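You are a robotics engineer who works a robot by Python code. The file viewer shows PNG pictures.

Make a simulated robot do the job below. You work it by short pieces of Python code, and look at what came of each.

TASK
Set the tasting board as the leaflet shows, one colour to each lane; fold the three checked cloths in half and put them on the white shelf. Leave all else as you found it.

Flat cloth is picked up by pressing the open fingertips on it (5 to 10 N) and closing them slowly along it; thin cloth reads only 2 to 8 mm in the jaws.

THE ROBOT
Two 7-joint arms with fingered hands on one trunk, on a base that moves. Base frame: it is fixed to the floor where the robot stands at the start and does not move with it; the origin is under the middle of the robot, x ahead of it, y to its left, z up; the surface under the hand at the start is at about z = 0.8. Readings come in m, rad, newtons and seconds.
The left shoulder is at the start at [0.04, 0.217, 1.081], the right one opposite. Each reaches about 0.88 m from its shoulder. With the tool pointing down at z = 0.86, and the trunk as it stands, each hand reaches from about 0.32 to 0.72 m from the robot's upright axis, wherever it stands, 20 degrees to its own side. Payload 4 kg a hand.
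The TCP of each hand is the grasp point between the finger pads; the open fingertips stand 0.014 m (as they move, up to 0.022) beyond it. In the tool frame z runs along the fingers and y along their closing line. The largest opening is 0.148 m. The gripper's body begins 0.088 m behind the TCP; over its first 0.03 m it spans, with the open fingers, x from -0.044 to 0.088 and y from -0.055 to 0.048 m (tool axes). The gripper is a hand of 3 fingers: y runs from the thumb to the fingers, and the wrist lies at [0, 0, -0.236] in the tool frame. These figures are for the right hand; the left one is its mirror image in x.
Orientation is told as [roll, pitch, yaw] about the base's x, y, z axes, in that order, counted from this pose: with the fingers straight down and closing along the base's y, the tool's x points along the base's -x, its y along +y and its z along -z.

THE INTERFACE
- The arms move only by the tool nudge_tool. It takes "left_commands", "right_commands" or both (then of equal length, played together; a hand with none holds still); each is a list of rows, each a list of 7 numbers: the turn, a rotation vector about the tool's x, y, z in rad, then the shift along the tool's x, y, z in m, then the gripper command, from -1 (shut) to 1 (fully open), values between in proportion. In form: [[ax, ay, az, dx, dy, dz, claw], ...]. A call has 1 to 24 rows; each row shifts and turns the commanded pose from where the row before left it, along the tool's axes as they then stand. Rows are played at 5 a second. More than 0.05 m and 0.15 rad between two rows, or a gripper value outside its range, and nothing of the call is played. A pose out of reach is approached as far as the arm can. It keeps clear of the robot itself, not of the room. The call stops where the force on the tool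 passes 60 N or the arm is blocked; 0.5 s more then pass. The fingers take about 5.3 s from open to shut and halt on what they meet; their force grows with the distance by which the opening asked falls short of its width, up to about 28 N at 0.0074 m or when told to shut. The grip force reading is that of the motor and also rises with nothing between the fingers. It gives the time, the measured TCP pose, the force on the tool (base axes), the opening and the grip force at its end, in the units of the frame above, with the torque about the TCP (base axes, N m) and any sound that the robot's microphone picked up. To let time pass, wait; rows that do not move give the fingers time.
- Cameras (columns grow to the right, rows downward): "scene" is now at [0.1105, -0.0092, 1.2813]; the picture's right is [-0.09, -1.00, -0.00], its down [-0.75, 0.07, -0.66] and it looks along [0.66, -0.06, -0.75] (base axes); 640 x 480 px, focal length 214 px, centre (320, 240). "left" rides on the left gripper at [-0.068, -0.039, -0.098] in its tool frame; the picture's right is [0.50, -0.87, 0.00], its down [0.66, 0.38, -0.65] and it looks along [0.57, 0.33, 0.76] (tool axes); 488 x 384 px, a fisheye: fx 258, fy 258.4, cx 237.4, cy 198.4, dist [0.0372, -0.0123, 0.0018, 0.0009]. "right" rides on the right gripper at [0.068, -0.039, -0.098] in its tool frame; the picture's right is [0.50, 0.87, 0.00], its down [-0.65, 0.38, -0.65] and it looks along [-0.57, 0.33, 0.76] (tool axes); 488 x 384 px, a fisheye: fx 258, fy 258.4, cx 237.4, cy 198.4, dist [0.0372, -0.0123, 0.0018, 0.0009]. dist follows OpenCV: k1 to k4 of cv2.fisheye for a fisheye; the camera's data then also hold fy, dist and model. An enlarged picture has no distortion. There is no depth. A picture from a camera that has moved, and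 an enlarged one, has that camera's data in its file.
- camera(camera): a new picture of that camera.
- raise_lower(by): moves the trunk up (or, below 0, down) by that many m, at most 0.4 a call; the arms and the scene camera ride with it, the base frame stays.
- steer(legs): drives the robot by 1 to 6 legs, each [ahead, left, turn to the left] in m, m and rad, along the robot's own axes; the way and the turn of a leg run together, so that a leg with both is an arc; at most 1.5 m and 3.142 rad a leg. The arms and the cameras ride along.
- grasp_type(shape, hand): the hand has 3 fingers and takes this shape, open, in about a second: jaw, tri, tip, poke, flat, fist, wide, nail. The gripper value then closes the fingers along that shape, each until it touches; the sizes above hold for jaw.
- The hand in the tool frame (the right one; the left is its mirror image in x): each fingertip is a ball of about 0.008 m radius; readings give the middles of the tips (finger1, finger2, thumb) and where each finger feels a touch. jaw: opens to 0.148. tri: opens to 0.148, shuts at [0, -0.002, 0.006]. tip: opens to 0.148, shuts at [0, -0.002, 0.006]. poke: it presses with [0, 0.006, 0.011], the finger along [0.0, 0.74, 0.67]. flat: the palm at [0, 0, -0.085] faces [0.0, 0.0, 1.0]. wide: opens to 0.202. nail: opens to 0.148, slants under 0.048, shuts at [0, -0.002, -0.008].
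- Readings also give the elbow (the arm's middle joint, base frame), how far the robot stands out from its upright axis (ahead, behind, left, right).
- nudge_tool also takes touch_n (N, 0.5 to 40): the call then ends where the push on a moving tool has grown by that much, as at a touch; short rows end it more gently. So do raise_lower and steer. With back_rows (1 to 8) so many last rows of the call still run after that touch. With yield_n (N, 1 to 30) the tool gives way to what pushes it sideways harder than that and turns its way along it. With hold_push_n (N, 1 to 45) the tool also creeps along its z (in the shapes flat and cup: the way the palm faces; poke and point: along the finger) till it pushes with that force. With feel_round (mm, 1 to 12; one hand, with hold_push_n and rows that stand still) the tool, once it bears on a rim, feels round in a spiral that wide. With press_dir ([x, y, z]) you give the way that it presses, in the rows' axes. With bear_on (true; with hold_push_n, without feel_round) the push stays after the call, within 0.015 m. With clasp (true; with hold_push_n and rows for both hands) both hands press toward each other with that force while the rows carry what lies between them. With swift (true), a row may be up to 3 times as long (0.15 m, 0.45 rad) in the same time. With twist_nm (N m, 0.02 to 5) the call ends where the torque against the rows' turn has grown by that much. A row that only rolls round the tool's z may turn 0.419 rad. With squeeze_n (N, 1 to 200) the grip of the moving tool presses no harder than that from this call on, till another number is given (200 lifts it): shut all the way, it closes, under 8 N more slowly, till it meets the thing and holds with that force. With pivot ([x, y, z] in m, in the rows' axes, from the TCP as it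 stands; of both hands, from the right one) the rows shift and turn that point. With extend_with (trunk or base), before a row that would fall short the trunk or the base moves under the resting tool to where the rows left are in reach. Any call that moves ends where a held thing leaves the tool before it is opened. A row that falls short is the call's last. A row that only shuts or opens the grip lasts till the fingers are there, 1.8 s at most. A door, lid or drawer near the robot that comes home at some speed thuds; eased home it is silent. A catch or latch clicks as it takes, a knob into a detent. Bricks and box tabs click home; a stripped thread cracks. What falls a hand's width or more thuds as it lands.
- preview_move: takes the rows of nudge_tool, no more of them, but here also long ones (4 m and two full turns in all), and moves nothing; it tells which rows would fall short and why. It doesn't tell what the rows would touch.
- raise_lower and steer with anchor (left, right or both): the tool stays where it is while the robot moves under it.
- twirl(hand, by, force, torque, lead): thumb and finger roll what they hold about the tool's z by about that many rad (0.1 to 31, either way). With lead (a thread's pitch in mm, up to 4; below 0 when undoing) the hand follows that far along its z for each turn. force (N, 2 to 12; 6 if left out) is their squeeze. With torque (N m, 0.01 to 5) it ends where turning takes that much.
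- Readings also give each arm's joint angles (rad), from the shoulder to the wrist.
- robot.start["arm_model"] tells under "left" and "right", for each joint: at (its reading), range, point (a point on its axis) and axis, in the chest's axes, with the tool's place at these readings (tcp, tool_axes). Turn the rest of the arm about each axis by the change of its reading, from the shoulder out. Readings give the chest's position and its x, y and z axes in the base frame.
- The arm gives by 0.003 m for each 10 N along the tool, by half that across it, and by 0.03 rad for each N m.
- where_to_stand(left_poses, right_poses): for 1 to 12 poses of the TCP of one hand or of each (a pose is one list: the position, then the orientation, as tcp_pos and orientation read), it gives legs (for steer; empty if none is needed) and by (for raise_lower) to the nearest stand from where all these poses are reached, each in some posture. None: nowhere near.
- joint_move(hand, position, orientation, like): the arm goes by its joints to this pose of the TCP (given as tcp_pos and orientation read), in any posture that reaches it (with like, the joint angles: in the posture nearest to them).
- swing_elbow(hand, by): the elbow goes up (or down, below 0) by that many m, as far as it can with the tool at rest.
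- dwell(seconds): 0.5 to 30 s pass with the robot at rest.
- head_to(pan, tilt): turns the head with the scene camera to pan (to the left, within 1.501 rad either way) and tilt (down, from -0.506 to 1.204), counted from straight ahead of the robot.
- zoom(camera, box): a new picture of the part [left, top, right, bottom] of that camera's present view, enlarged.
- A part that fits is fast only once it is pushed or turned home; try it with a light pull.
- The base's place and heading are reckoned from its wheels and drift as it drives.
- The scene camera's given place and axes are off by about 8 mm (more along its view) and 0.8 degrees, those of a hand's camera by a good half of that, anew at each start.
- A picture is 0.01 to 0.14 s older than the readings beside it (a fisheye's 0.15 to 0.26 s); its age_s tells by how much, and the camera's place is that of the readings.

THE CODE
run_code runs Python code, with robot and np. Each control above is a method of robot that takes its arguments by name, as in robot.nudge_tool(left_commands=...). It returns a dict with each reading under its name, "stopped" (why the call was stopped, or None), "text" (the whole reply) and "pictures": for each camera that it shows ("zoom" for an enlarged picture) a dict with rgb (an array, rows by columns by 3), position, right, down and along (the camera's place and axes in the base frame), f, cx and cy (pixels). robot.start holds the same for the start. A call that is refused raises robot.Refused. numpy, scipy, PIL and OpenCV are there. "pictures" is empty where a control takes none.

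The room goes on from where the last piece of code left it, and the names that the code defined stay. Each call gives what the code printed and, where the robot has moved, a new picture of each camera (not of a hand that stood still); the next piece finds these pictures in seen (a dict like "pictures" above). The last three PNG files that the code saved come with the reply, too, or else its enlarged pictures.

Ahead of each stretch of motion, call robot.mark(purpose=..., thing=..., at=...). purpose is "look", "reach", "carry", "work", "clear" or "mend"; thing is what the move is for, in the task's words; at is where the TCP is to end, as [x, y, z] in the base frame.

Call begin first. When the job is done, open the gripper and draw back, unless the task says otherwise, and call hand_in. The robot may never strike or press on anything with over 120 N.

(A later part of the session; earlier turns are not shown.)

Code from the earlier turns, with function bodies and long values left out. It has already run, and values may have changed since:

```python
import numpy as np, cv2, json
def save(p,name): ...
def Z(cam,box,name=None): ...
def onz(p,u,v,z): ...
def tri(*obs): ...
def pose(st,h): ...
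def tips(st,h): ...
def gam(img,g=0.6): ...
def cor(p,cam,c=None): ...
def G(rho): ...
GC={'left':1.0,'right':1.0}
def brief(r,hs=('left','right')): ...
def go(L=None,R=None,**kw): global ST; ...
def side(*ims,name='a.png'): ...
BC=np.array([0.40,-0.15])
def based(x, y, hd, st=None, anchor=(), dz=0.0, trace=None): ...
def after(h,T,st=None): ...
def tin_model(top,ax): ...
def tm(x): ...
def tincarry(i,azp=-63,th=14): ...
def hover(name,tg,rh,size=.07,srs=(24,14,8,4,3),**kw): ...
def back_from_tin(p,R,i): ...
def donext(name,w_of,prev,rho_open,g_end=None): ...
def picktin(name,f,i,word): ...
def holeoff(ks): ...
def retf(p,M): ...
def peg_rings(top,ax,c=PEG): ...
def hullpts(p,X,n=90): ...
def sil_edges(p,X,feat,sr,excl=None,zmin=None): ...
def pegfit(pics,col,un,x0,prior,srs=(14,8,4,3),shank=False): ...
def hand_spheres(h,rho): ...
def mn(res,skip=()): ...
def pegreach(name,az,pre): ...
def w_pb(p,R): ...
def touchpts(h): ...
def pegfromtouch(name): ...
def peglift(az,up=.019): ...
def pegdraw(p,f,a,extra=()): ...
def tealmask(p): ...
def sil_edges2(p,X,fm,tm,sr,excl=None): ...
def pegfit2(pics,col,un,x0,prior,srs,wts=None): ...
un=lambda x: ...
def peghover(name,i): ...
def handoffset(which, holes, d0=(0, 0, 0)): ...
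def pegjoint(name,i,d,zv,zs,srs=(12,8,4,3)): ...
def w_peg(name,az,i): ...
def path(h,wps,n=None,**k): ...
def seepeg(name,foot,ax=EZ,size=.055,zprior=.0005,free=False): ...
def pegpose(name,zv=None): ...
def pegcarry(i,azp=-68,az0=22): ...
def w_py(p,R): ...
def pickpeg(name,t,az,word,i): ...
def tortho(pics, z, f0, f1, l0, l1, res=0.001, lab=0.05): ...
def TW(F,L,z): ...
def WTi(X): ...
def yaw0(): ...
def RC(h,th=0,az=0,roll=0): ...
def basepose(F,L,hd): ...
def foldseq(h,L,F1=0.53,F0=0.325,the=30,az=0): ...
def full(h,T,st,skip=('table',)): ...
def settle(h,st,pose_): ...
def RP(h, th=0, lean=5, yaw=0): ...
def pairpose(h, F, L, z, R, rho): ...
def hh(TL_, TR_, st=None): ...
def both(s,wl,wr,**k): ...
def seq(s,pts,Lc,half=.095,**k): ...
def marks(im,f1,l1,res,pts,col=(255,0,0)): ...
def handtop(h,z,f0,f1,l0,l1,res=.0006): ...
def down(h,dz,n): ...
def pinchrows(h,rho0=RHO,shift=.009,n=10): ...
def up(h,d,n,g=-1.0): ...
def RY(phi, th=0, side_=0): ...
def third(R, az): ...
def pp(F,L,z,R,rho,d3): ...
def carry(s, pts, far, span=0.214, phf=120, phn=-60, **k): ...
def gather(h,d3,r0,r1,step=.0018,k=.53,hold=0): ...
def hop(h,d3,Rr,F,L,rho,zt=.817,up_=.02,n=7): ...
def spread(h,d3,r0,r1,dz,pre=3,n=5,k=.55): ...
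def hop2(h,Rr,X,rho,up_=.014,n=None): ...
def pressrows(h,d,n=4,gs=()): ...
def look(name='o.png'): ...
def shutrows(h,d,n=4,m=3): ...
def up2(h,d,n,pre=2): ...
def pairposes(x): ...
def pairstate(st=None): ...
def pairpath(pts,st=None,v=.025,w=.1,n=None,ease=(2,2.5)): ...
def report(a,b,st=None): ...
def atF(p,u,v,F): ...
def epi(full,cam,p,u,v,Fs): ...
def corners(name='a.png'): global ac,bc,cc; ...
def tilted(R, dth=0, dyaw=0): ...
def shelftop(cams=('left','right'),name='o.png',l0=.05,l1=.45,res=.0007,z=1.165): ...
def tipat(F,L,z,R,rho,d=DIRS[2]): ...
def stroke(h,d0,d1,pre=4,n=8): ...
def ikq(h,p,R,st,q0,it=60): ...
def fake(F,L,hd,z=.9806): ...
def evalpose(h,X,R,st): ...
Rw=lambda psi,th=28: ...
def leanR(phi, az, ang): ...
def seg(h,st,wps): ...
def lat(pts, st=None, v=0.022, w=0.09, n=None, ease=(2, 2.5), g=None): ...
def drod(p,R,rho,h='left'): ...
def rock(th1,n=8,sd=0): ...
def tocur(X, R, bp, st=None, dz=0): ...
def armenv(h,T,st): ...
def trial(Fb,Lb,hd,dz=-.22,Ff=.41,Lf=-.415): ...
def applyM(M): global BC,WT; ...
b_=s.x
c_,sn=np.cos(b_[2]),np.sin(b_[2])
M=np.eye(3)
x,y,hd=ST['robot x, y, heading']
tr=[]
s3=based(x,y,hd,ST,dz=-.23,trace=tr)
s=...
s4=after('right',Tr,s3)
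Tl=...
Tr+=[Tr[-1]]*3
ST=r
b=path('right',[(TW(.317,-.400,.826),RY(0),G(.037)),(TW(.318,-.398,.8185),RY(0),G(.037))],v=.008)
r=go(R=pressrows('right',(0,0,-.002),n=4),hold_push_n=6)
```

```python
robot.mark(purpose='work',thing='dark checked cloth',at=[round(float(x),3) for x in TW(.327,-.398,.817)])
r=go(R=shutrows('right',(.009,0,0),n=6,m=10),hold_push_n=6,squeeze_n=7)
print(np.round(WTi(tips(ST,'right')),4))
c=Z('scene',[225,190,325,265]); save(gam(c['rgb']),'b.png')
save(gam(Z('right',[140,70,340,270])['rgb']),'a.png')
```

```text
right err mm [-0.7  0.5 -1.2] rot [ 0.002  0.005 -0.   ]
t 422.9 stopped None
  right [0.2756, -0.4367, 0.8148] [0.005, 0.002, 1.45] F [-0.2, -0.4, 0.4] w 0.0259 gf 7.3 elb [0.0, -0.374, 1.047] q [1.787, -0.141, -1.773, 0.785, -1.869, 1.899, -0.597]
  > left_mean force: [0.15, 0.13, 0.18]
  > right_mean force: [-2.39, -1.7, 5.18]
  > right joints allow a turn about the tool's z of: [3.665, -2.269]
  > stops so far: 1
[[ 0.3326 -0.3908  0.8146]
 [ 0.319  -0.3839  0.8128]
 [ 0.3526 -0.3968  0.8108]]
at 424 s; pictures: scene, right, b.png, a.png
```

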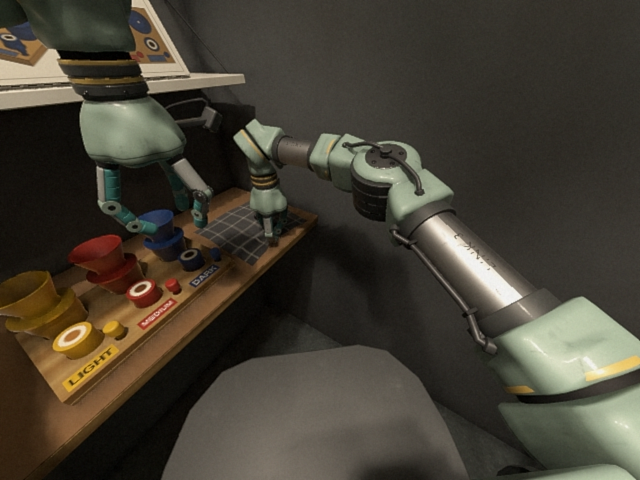

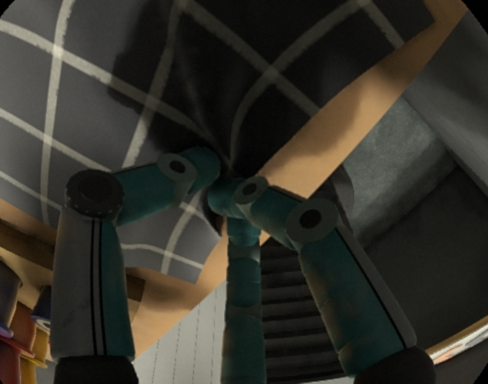

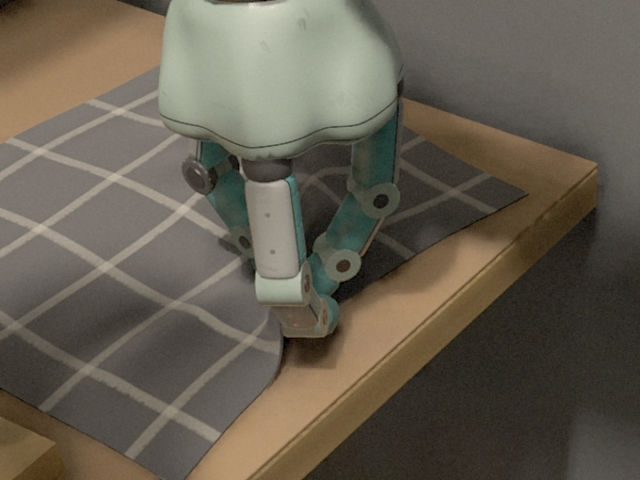

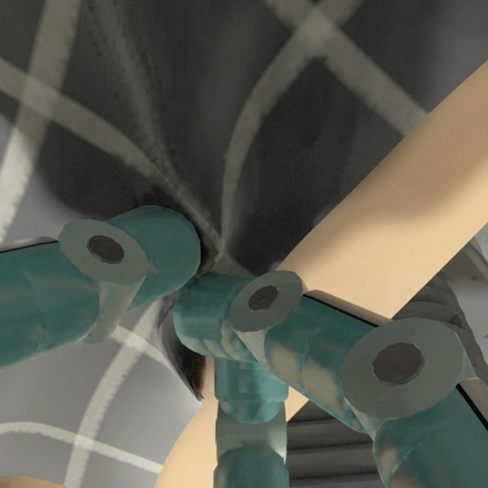

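```python
robot.mark(purpose='work',thing='dark checked cloth',at=[round(float(x),3) for x in TW(.327,-.398,.835)])
r=go(R=up2('right',(0,0,.022),7,pre=3),squeeze_n=11)
print(np.round(WTi(tips(ST,'right')),4),ST['right_fingertips'])
c=Z('scene',[215,180,335,270]); save(gam(c['rgb']),'b.png')
save(gam(Z('right',[140,70,340,270])['rgb']),'a.png')
```

```text
right err mm [ 0.5 -0.1 -0.2] rot [-0.002  0.    -0.001]
t 426.4 stopped stopped in row 10 (right hand): the held thing left the tool; the commanded pose is now the measured one
  right [0.2761, -0.4368, 0.8366] [0.005, 0.004, 1.449] F [-0.1, -0.2, -0.6] w 0.0068 gf 0.1 elb [0.002, -0.368, 1.06] q [1.826, -0.155, -1.78, 0.747, -1.855, 1.941, -0.642]
  > right joints allow a turn about the tool's z of: [3.84, -2.269]
  > stops so far: 1
  > stopped in row 10 (right hand): the held thing left the tool; the commanded pose is now the measured one
[[ 0.3355 -0.3852  0.8388]
 [ 0.3222 -0.3913  0.8329]
 [ 0.3421 -0.3973  0.8326]] [[-0.0121, -0.0076, -0.0023], [-0.0061, 0.0057, 0.0037], [-0.0001, -0.0142, 0.0039]]
at 426 s; pictures: scene, right, b.png, a.png
```

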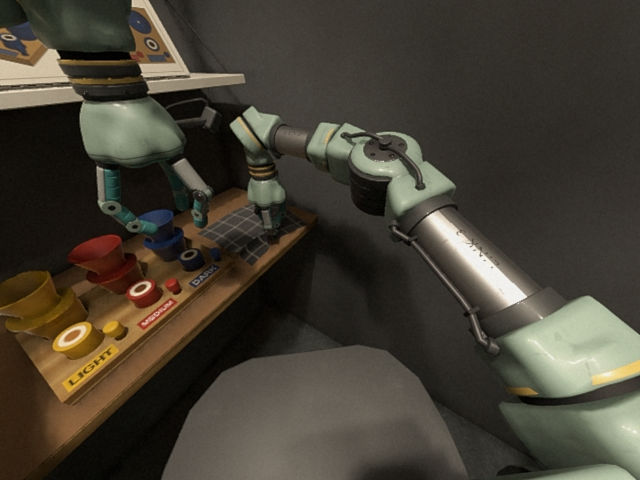

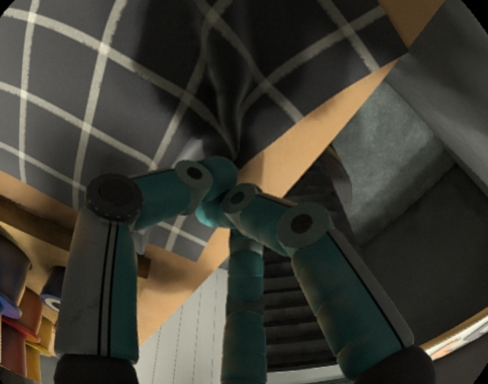

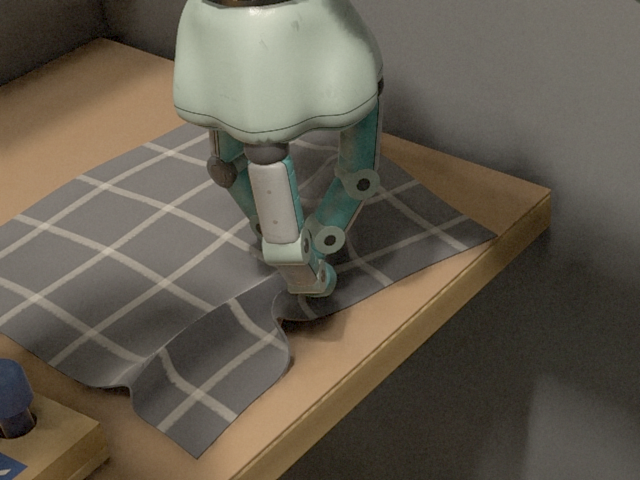

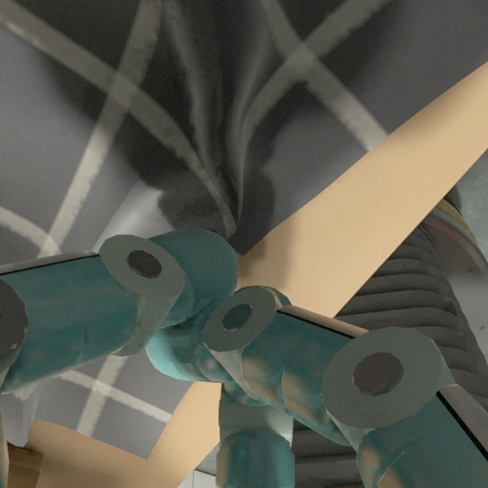

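```python
c=Z('scene',[195,185,325,282]); save(gam(c['rgb']),'b.png')
save(tortho([cor(c,'scene')],.803,.26,.62,-.6,-.24,res=.0005),'c.png')
save(handtop('right',.803,.26,.52,-.6,-.24,res=.0005),'a.png')
```

```text
at 426 s; pictures: b.png, c.png, a.png
```

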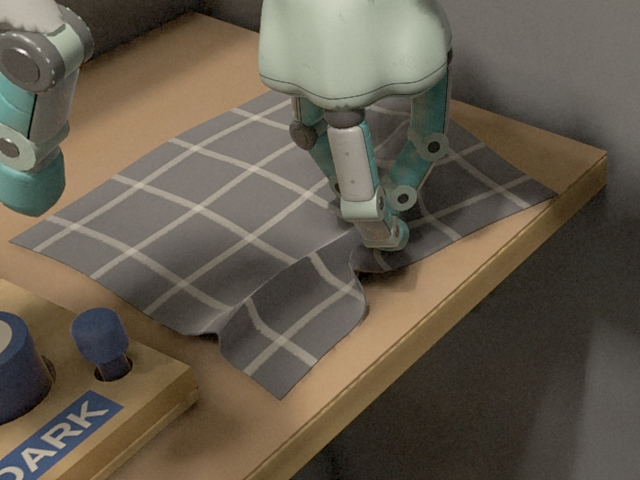

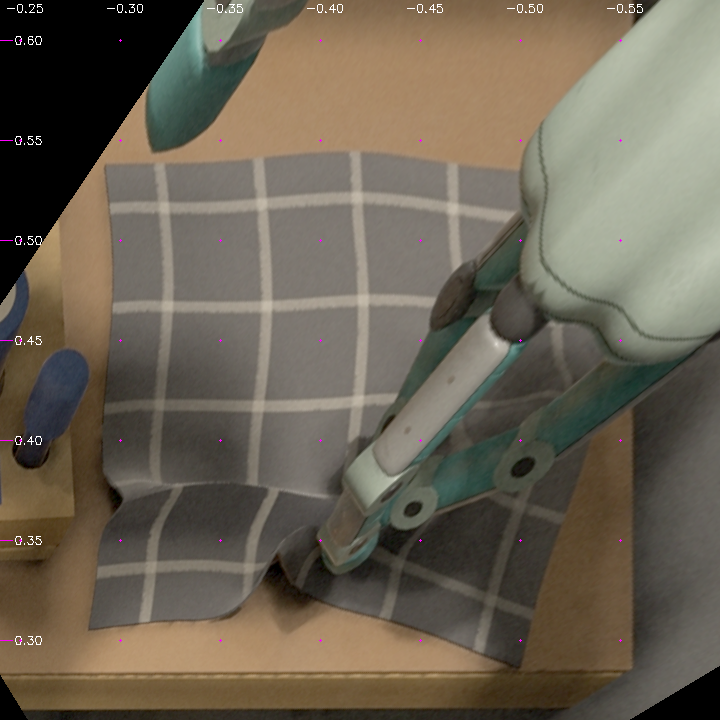

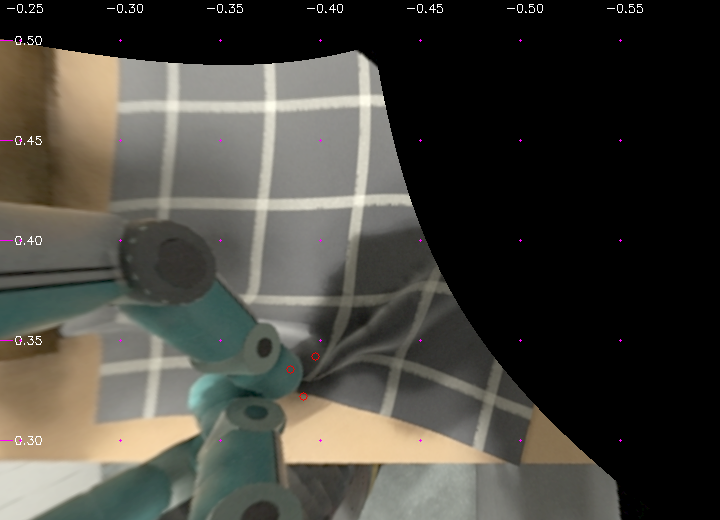

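```python
robot.mark(purpose='mend',thing='dark checked cloth',at=[round(float(x),3) for x in TW(.325,-.39,.817)])
b=path('right',[(TW(.324,-.392,.842),RY(0),G(.033))],n=6,gs=.2)
b+=[b[-1]]*2
r=go(R=b)
print(np.round(WTi(tips(ST,'right')),4),ST['right_fingertips'])
cs=Z('scene',[235,215,305,267]); save(gam(cs['rgb']),'b.png')
cr=Z('right',[140,70,340,270]);save(gam(cr['rgb']),'c.png')
save(handtop('right',.803,.27,.45,-.52,-.28,res=.0003),'a.png')
```

```text
right err mm [ 0.2 -0.2 -0.1] rot [ 0.002 -0.     0.002]
t 428.6 stopped None
  right [0.2731, -0.4312, 0.8419] [0.0, -0.002, 1.45] F [-0.4, 0.0, -0.6] w 0.0497 gf 0.1 elb [-0.004, -0.373, 1.065] q [1.838, -0.133, -1.766, 0.805, -1.852, 1.936, -0.606]
  > left_mean force: [0.01, 0.37, 0.19]
  > right_mean force: [-0.41, -0.12, -0.57]
  > right joints allow a turn about the tool's z of: [3.665, -2.269]
  > stops so far: 1
[[ 0.3071 -0.421   0.8357]
 [ 0.3083 -0.3652  0.8366]
 [ 0.3573 -0.3928  0.8358]] [[0.0288, 0.0172, 0.0061], [-0.027, 0.0159, 0.0054], [0.0007, -0.0331, 0.0061]]
at 429 s; pictures: scene, right, b.png, c.png, a.png
```

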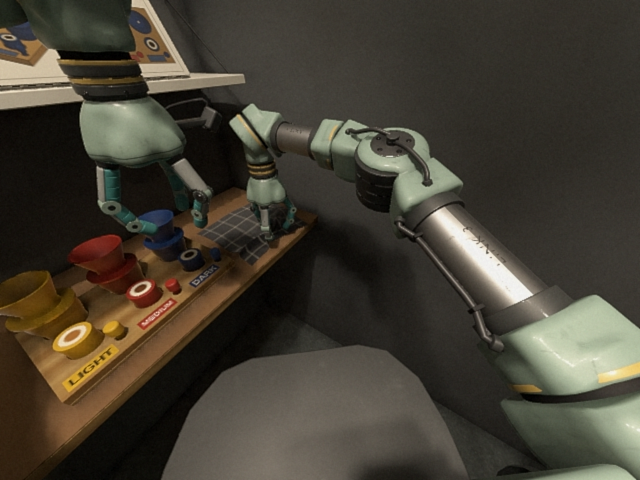

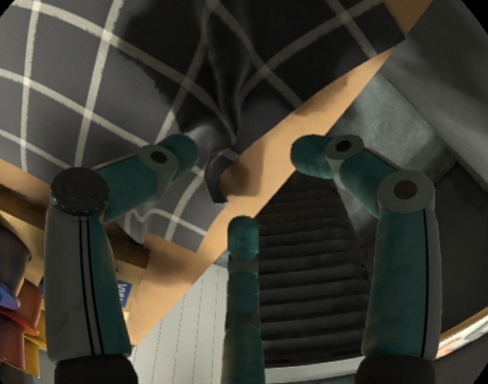

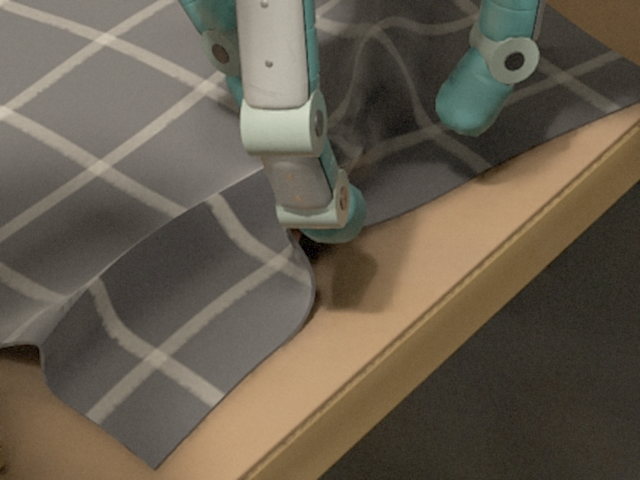

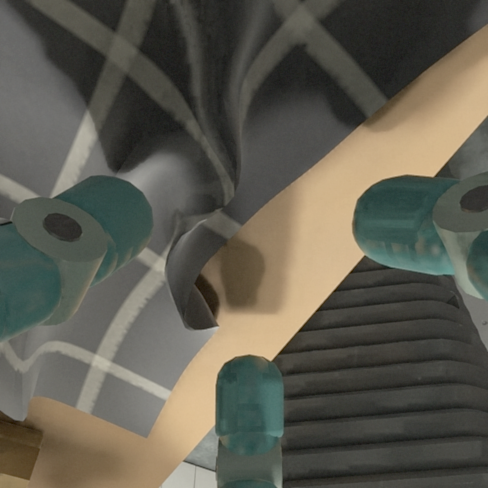

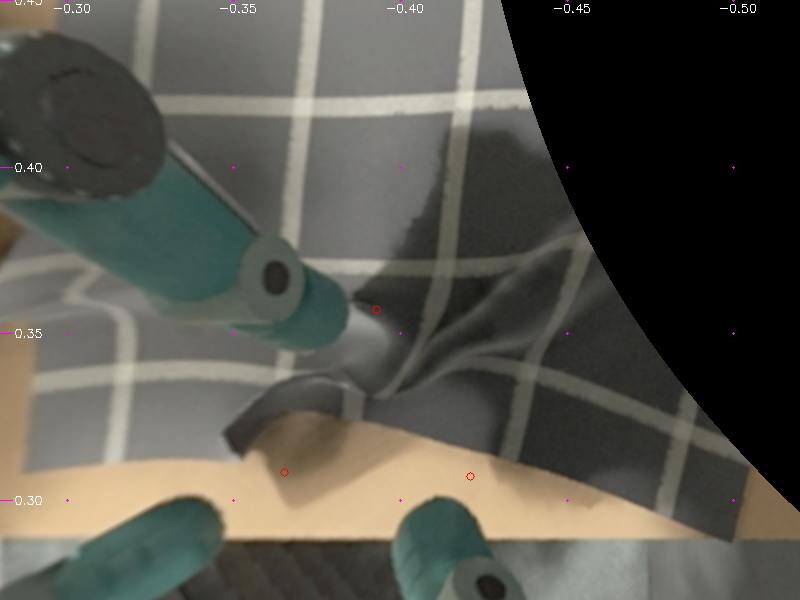

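```python
robot.mark(purpose='mend',thing='dark checked cloth',at=[round(float(x),3) for x in TW(.345,-.393,.817)])
b=path('right',[(TW(.3245,-.393,.832),RY(0),G(.041)),(TW(.3245,-.393,.8185),RY(0),G(.041))],v=.007)
r=go(R=b)
r=go(R=pressrows('right',(0,0,-.002),n=3),hold_push_n=5)
print(np.round(WTi(tips(ST,'right')),4))
save(handtop('right',.803,.27,.45,-.52,-.28,res=.0003),'a.png')
r=go(R=shutrows('right',(.019,0,0),n=9,m=1),hold_push_n=5,squeeze_n=7)
print(np.round(WTi(tips(ST,'right')),4),ST['right_fingertips'])
cs=Z('scene',[235,205,315,265]); save(gam(cs['rgb']),'b.png')
cr=Z('right',[140,70,340,270]);save(gam(cr['rgb']),'c.png')
```

```text
right err mm [-0.2  0.4  0.2] rot [ 0.002 -0.     0.001]
t 430.6 stopped None
  right [0.2731, -0.4317, 0.8187] [0.0, -0.002, 1.449] F [-0.5, -0.3, -0.1] w 0.0648 gf 0.1 elb [-0.006, -0.379, 1.051] q [1.798, -0.12, -1.766, 0.838, -1.862, 1.892, -0.562]
  > right joints allow a turn about the tool's z of: [3.665, -2.443]
  > stops so far: 1
right err mm [ 0.  -0.2 -0.9] rot [-0.    -0.003  0.001]
t 431.8 stopped None
  right [0.2731, -0.4319, 0.8158] [-0.003, -0.002, 1.45] F [-0.1, 0.8, 6.3] w 0.0659 gf 0.1 elb [-0.006, -0.38, 1.049] q [1.792, -0.119, -1.765, 0.84, -1.864, 1.881, -0.557]
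  > left_mean force: [0.0, 0.36, 0.18]
  > right_mean force: [0.14, 0.32, 5.57]
  > right_touch: [[0.0352, 0.0208, 0.0152], [-0.0344, 0.0217, 0.0142], -]
  > right joints allow a turn about the tool's z of: [3.665, -2.443]
  > stops so far: 1
[[ 0.3036 -0.4275  0.8093]
 [ 0.3041 -0.3579  0.811 ]
 [ 0.3649 -0.3926  0.8099]]
right err mm [-1.1 -2.1  1. ] rot [-0.006  0.006 -0.005]
t 434.6 stopped None
  right [0.2909, -0.4363, 0.8168] [0.002, 0.005, 1.445] F [-3.3, -1.7, 5.3] w 0.0356 gf 0.0 elb [0.021, -0.353, 1.043] q [1.782, -0.223, -1.798, 0.627, -1.857, 1.922, -0.681]
  > right_touch: [[0.0105, 0.0036, 0.016], -, -]
  > right joints allow a turn about the tool's z of: [3.665, -2.269]
  > stops so far: 1
[[ 0.3349 -0.4061  0.8099]
 [ 0.3361 -0.3828  0.8106]
 [ 0.3816 -0.3946  0.8108]] [[0.011, 0.0076, 0.007], [-0.0123, 0.0064, 0.0062], [-0.0006, -0.0391, 0.0059]]
at 436 s; pictures: scene, right, a.png, b.png, c.png
```

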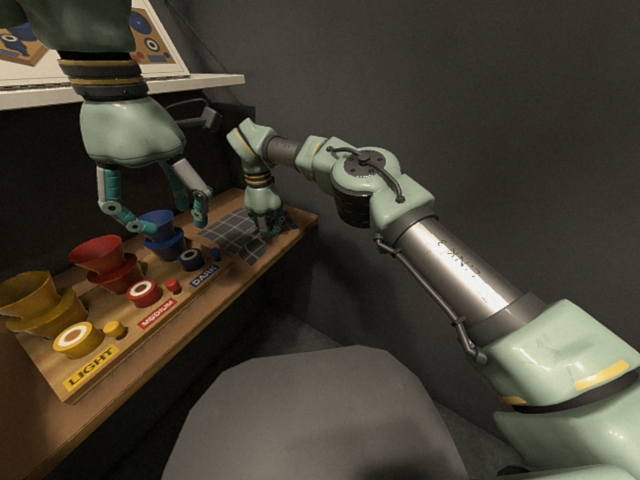

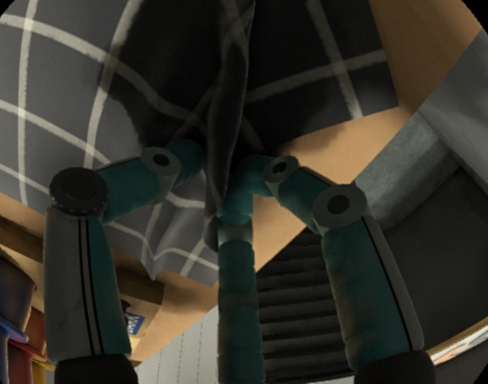

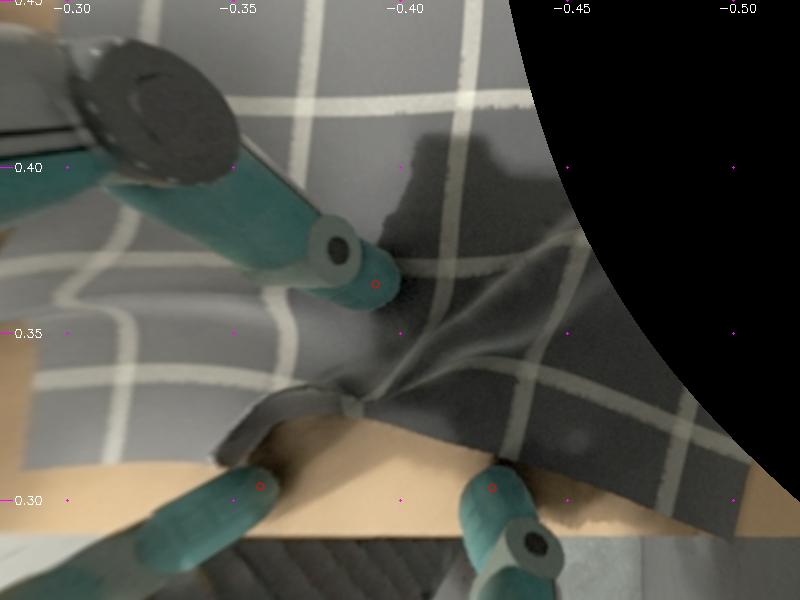

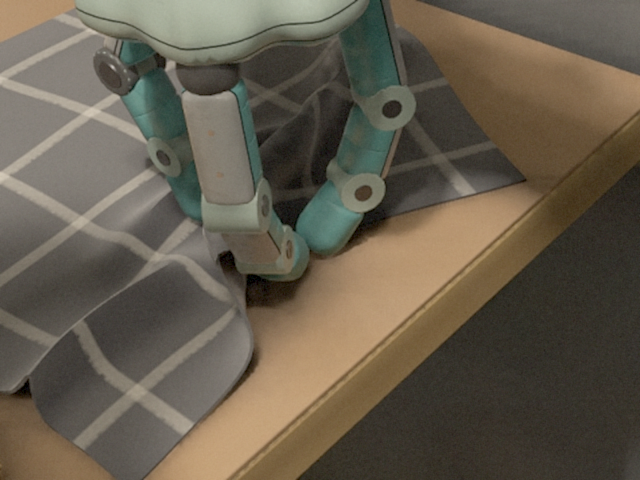

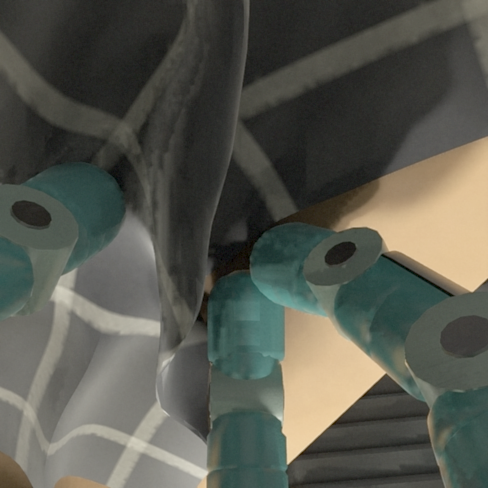

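```python
p,Rr=pose(ST,'right')
b=[(p,Rr,-1.)]+[(p+[0,0,.0035],Rr,-1.)]*9
r=go(R=b,squeeze_n=7)
print(np.round(WTi(tips(ST,'right')),4),ST['right_fingertips'])
cs=Z('scene',[235,205,315,265]); save(gam(cs['rgb']),'b.png')
cr=Z('right',[140,70,340,270]);save(gam(cr['rgb']),'c.png')
```

```text
right err mm [ 0.9  1.9 -2.5] rot [ 0.002 -0.004  0.   ]
t 437.9 stopped None
  right [0.2918, -0.4344, 0.8178] [-0.002, 0.002, 1.445] F [-0.4, -0.4, -0.8] w 0.014 gf 7.4 elb [0.019, -0.355, 1.044] q [1.785, -0.215, -1.792, 0.646, -1.854, 1.916, -0.665]
  > left_mean force: [0.05, 0.08, 0.12]
  > right_mean force: [-0.27, -0.08, -0.73]
  > right joints allow a turn about the tool's z of: [3.84, -2.269]
  > stops so far: 1
[[ 0.341  -0.3893  0.8124]
 [ 0.354  -0.4004  0.8196]
 [ 0.3689 -0.393   0.8138]] [[-0.0038, 0.0022, 0.0054], [0.0073, -0.0108, -0.0018], [-0.0001, -0.0257, 0.0041]]
at 439 s; pictures: scene, right, b.png, c.png
```

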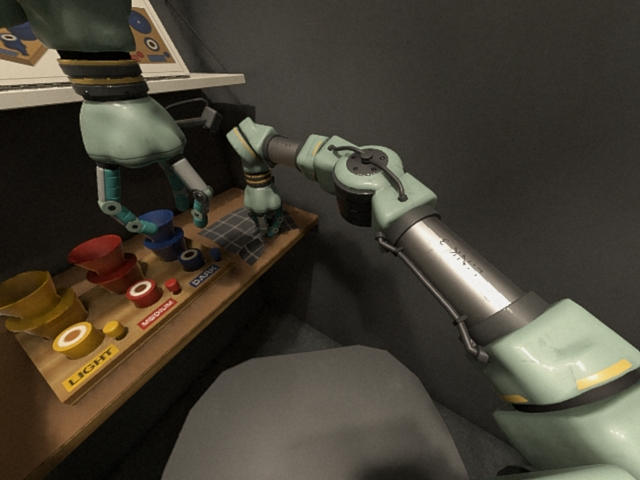

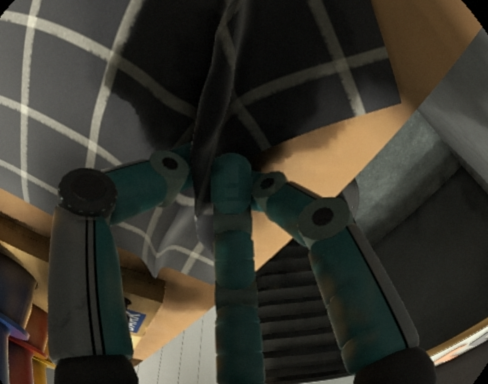

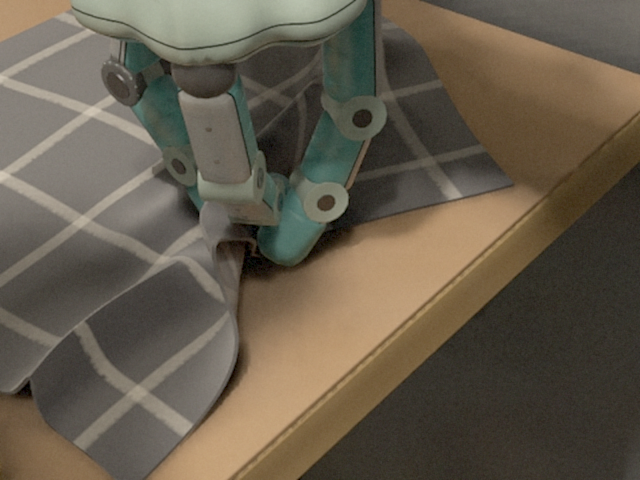

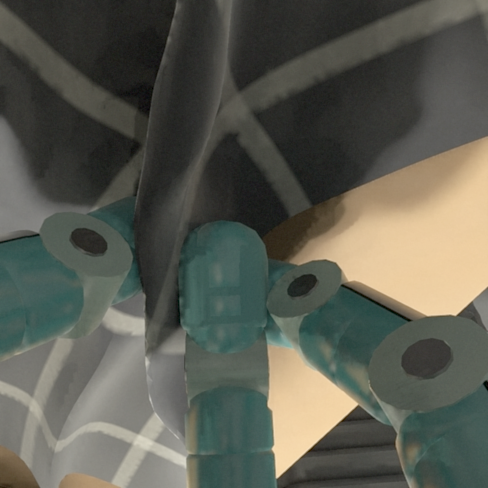

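```python
robot.mark(purpose='work',thing='dark checked cloth',at=[round(float(x),3) for x in TW(.33,-.395,.838)])
r=go(R=up2('right',(-.012,0,.021),7,pre=0))
print(np.round(WTi(tips(ST,'right')),4),ST['right_fingertips'])
cs=Z('scene',[205,185,325,275]); save(gam(cs['rgb']),'b.png')
cr=Z('right',[140,70,340,270]);save(gam(cr['rgb']),'c.png')
```

```text
right err mm [-0.2 -0.1 -0.3] rot [-0.    -0.002 -0.002]
t 441.0 stopped None
  right [0.2797, -0.433, 0.8385] [-0.004, 0.002, 1.443] F [-0.2, 0.2, -0.6] w 0.014 gf 7.1 elb [0.004, -0.366, 1.061] q [1.829, -0.161, -1.78, 0.749, -1.847, 1.932, -0.625]
  > right joints allow a turn about the tool's z of: [3.665, -2.269]
  > stops so far: 1
[[ 0.3288 -0.3894  0.8331]
 [ 0.3424 -0.4011  0.841 ]
 [ 0.3567 -0.3932  0.8345]] [[-0.0038, 0.0022, 0.0054], [0.0079, -0.0115, -0.0024], [-0.0001, -0.0257, 0.0041]]
at 441 s; pictures: scene, right, b.png, c.png
```

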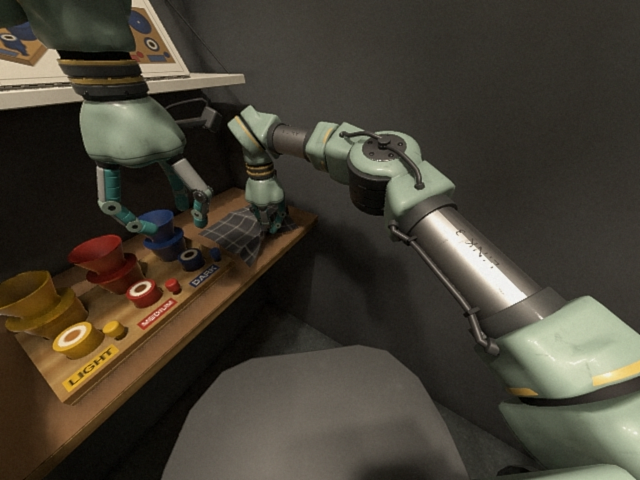

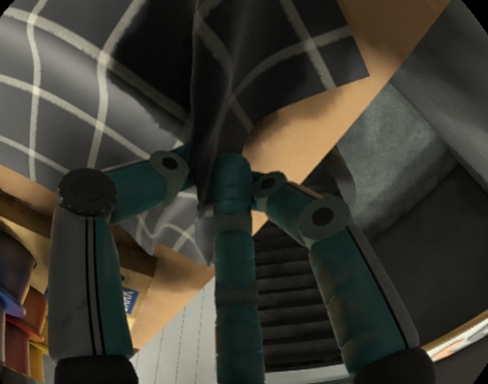

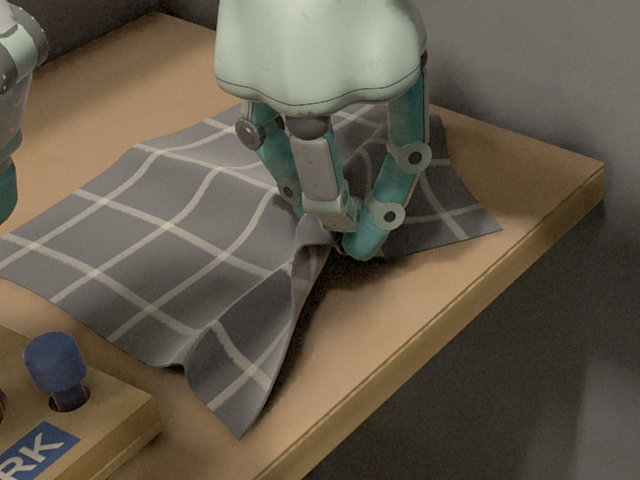

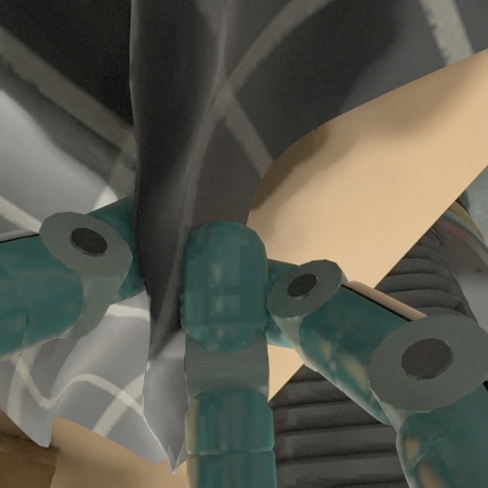

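```python
pr_,Rr_=pose(ST,'right');print(WTi(pr_))
c=Z('scene',[185,175,325,280]);save(tortho([cor(c,'scene')],.803,.26,.62,-.6,-.24,res=.0005),'c.png')
a=path('left',[(TW(.35,-.25,1.0),RY(-168,7)),(TW(.375,-.35,.96),RY(-178,6)),(TW(.39,-.395,.89),RY(-180,2)),(TW(.405,-.402,.84),RY(-180),G(.037))],v=.026)
b=path('right',[(TW(.275,-.396,.838),RY(0,5)),(TW(.217,-.397,.836),RY(0,10))],n=len(a)-5);b+=[b[-1]]*4
a=[a[0]]*3+a[1:];b=path('right',[(TW(.275,-.396,.838),RY(0,5)),(TW(.217,-.397,.836),RY(0,10))],n=len(a)-6);b+=[b[-1]]*5
report(a,b)
```

```text
[ 0.331  -0.3932  0.8385]
18 rows; L j1 0.48 q4 0.84-1.82 err 0.000 [(0.029, 'shelf', 'wrist'), (0.0398, 'leaflet', 'elbow'), (0.088, 'rwall', 'cam')] 
   R j2 0.24 q4 0.75-1.64 err 0.000 [(0.0357, 'rwall', 'elbow'), (0.0848, 'board', 'f1'), (0.0969, 'shelf', 'wrist')] 
   hands (0.022, 'cam', 'wrist', 7) max step [0.026, 0.039, 0.011, 0.016]
at 441 s; pictures: c.png
```

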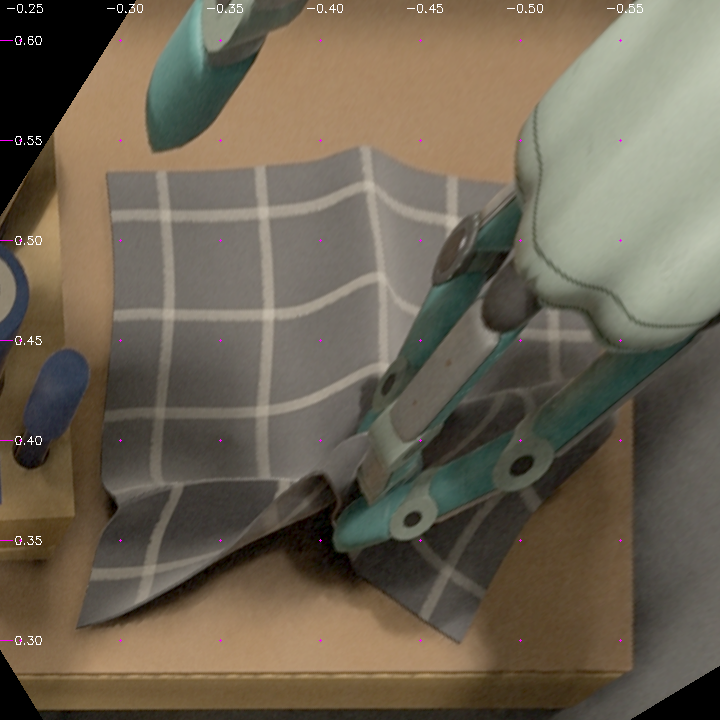

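```python
robot.mark(purpose='work',thing='dark checked cloth',at=[round(float(x),3) for x in TW(.217,-.397,.836)])
r=go(L=a,R=b)
print(np.round(WTi(tips(ST,'left')),4),np.round(WTi(tips(ST,'right')),4))
cs=Z('scene',[215,170,355,275]); save(gam(cs['rgb']),'b.png')
save(handtop('left',.802,.26,.52,-.58,-.26,res=.0004),'a.png')
```

```text
left err mm [ 0.5 -0.4 -0.4] rot [ 0.     0.    -0.001]
right err mm [0.6 0.5 0.3] rot [0.001 0.005 0.004]
t 445.7 stopped None
  left [0.3526, -0.4512, 0.8396] [0.0, 0.0, -1.695] F [-0.2, 0.2, 0.1] w 0.0569 gf 0.0 elb [0.327, -0.168, 1.084] q [1.908, 0.166, -2.051, 0.838, -1.613, 1.808, -2.248]
  right [0.1667, -0.4224, 0.8363] [-0.169, 0.0, 1.452] F [0.5, 0.5, -0.2] w 0.014 gf 6.8 elb [-0.151, -0.461, 1.062] q [1.82, 0.34, -1.628, 1.635, -1.927, 1.71, -0.119]
  > left joints allow a turn about the tool's z of: [0.698, -5.236]
  > right joints allow a turn about the tool's z of: [3.665, -2.793]
  > stops so far: 1
[[ 0.4239 -0.4328  0.833 ]
 [ 0.4235 -0.3715  0.834 ]
 [ 0.3677 -0.4019  0.834 ]] [[ 0.2163 -0.3927  0.8306]
 [ 0.2285 -0.4043  0.8406]
 [ 0.2436 -0.3963  0.8366]]
at 446 s; pictures: scene, right, left, b.png, a.png
```

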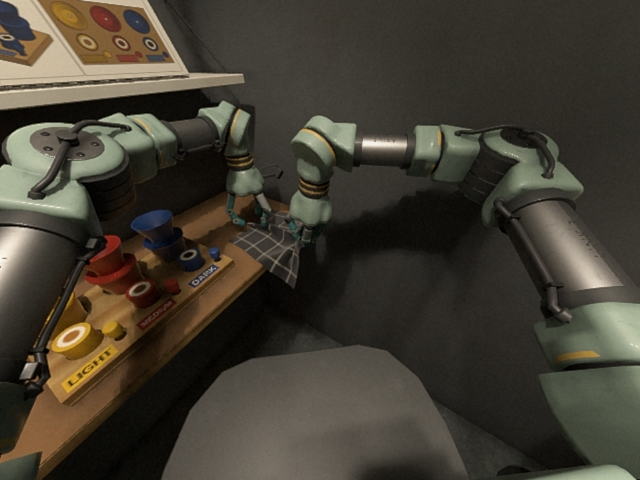

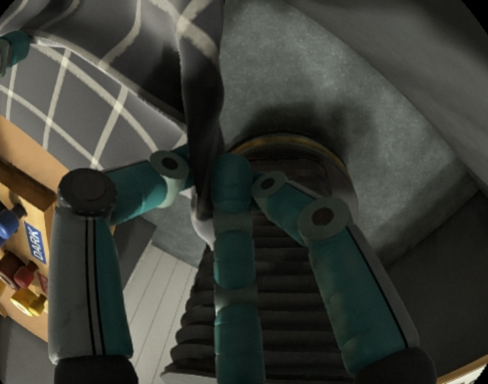

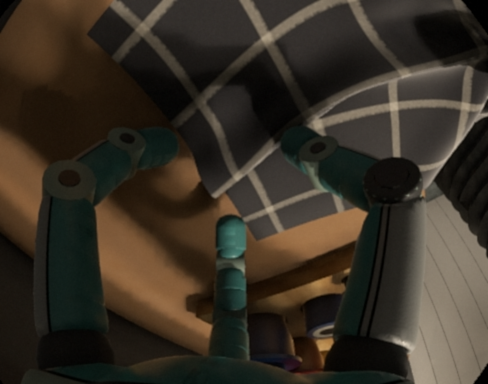

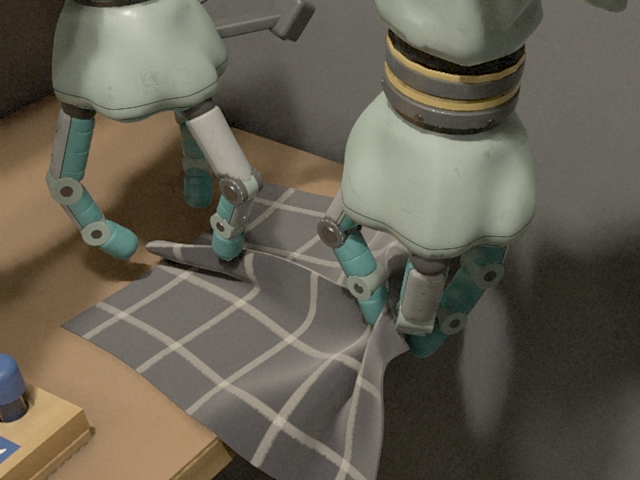

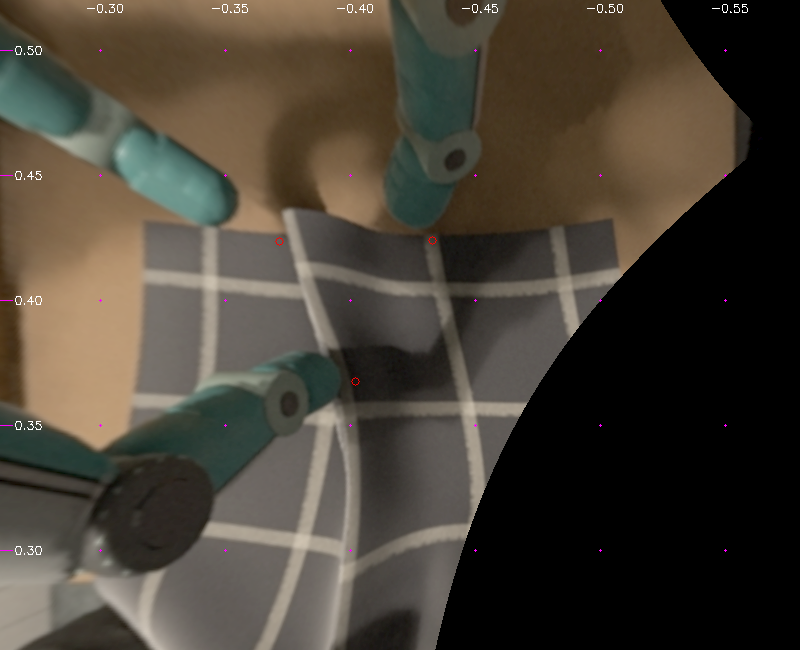

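```python
zs=Z('scene',[235,205,295,250]);zl=Z('left',[180,90,320,230])
side(gam(zs['rgb']),gam(zl['rgb']),name='a.png')
zr=Z('right',[0,0,200,160]);save(gam(zr['rgb']),'b.png')
```

```text
at 446 s; pictures: a.png, b.png
```

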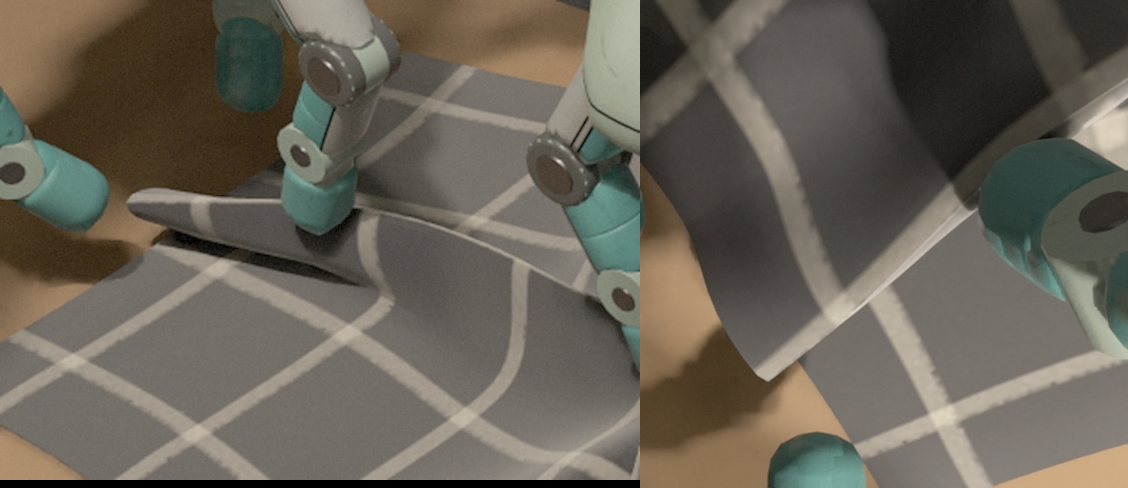

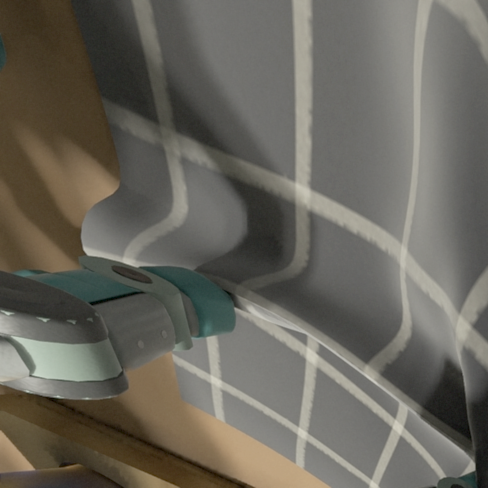

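```python
S_,L_,R_=cor(zs,'scene'),cor(zl,'left'),cor(zr,'right')
for nm,obs in {'crest end':[(S_,133,199),(L_,765-640,377)],'crest u25':[(S_,202,199),(L_,842-640,308),(R_,128,258)],'crest u75':[(S_,368,209),(R_,238,290)],'crest u125':[(S_,524,260),(R_,372,372)],'left stripe u25':[(S_,207,272),(L_,943-640,418)],'right stripe u25':[(L_,715-640,55),(R_,168,146)]}.items():
    X,e=tri(*obs);print(nm,np.round(WTi(X),4),e)
for nm,(p,u,v) in {'left foot at the edge':(S_,165,237),'left foot u25':(S_,238,252),'left foot u75':(S_,385,300),'right foot edge':(R_,120,185),'right foot u25':(R_,180,212),'right foot u75':(R_,302,262)}.items():
    print(nm,np.round(WTi(onz(p,u,v,.804)),4))
```

```text
crest end [ 0.4232 -0.3884  0.8229] [0.0007, 0.0007]
crest u25 [ 0.4037 -0.397   0.8245] [0.0005, 0.0017, 0.002]
crest u75 [ 0.3583 -0.4134  0.8275] [0.0002, 0.0002]
crest u125 [ 0.3052 -0.415   0.83  ] [0.0005, 0.0005]
left stripe u25 [ 0.3902 -0.3733  0.8263] [0.0096, 0.0096]
right stripe u25 [ 0.4035 -0.4358  0.8032] [0.0005, 0.0005]
left foot at the edge [ 0.4242 -0.3964  0.804 ]
left foot u25 [ 0.4015 -0.4019  0.804 ]
left foot u75 [ 0.3515 -0.4068  0.804 ]
right foot edge [ 0.4257 -0.4143  0.804 ]
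right foot u25 [ 0.4032 -0.4184  0.804 ]
right foot u75 [ 0.3545 -0.429   0.804 ]
at 446 s; pictures: none, as the robot has not moved
```

```python
a=path('left',[(TW(.401,-.404,.847),RY(-165),G(.037)),(TW(.398,-.405,.846),RY(-143),G(.037)),(TW(.397,-.406,.8225),RY(-138),G(.036))],v=.008,w=.12)
b=[(*pose(ST,'right'),-1.)]*len(a);report(a,b);assert hh(a,b)[0]>.01
robot.mark(purpose='reach',thing='dark checked cloth',at=[round(float(x),3) for x in a[-1][0]])
r=go(L=a)
print(np.round(WTi(tips(ST,'left')),4))
zs=Z('scene',[225,195,305,255]);zl=Z('left',[140,70,340,270])
side(gam(zs['rgb']),gam(zl['rgb']),name='a.png')
```

```text
11 rows; L j3 0.51 q4 0.82-0.86 err 0.000 [(0.0339, 'shelf', 'wrist'), (0.0556, 'leaflet', 'wrist'), (0.0738, 'rwall', 'cam')] 
   R j2 0.74 q4 1.63-1.63 err 0.000 [(0.0357, 'rwall', 'elbow'), (0.1478, 'board', 'f2'), (0.1625, 'pb', 'f2')] 
   hands (0.062, 'f2', 'f2', 1) max step [0.009, 0.114, 0.0, 0.0]
left err mm [0.2 0.5 0.5] rot [0.    0.003 0.001]
t 449.1 stopped None
  left [0.3438, -0.4533, 0.823] [-0.002, 0.002, -0.96] F [0.0, -0.2, 0.5] w 0.0558 gf 0.0 elb [0.329, -0.17, 1.075] q [1.881, 0.168, -2.033, 0.873, -1.625, 1.773, -1.461]
  > left joints allow a turn about the tool's z of: [1.396, -4.363]
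  > stops so far: 1
[[ 0.4312 -0.4158  0.8163]
 [ 0.3898 -0.3706  0.8174]
 [ 0.3702 -0.4294  0.8171]]
at 449 s; pictures: scene, left, a.png
```

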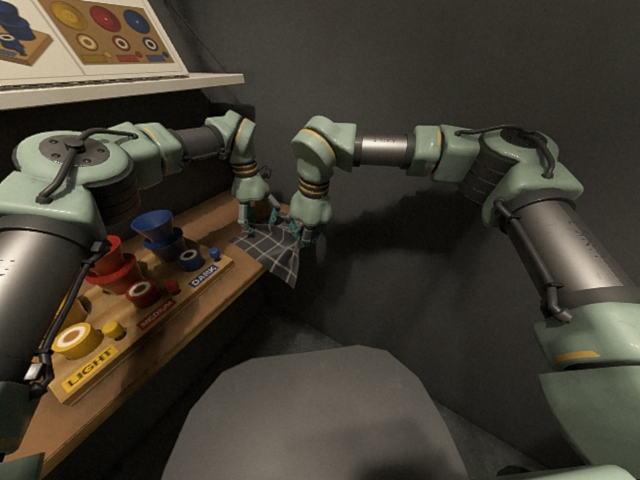

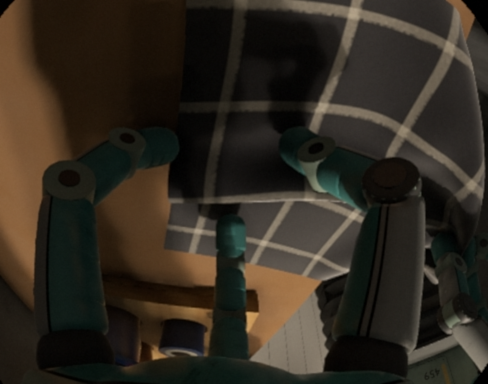

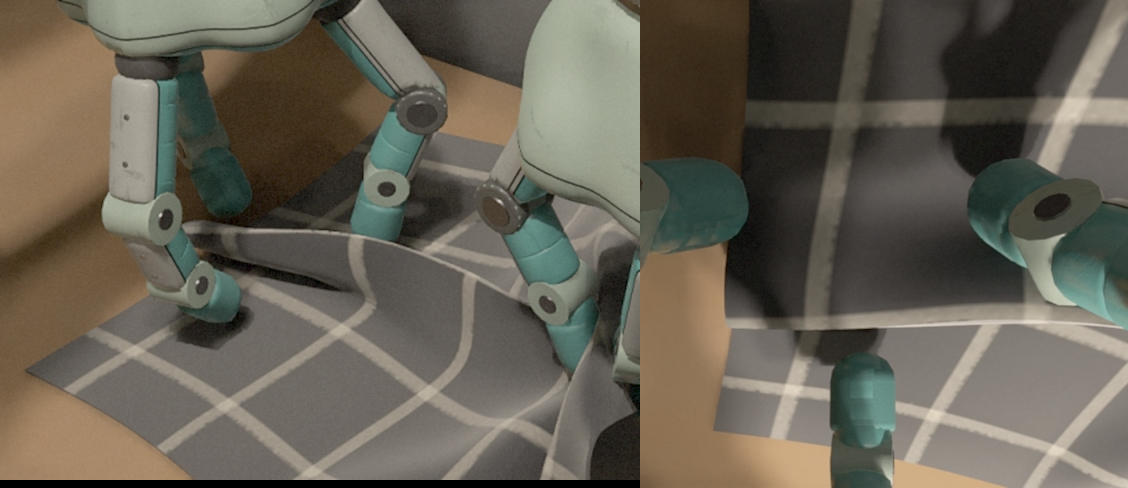

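```python
p,Rl=pose(ST,'left')
a=[(p,Rl,GC['left'])]+[(p+[0,0,-.0015],Rl,-1.)]*10
r=go(L=a,squeeze_n=9)
print(np.round(WTi(tips(ST,'left')),4),ST['left_fingertips'])
zs=Z('scene',[225,195,305,255]);zl=Z('left',[140,70,340,270])
side(gam(zs['rgb']),gam(zl['rgb']),name='a.png')
```

```text
left err mm [0.  0.2 0.4] rot [0. 0. 0.]
t 451.6 stopped None
  left [0.3438, -0.4531, 0.8219] [-0.002, 0.002, -0.96] F [0.2, -0.1, 0.7] w 0.0 gf 8.7 elb [0.329, -0.17, 1.075] q [1.881, 0.169, -2.032, 0.876, -1.625, 1.77, -1.457]
  > left_mean force: [0.23, -0.24, 0.51]
  > right_mean force: [0.5, 0.12, -0.32]
  > left joints allow a turn about the tool's z of: [1.396, -4.363]
  > stops so far: 1
[[ 0.4036 -0.4081  0.814 ]
 [ 0.3956 -0.3943  0.8138]
 [ 0.3928 -0.4099  0.8132]] [[-0.0065, 0.0029, 0.0079], [0.0091, 0.0063, 0.0081], [-0.0006, -0.0063, 0.0087]]
at 452 s; pictures: scene, left, a.png
```

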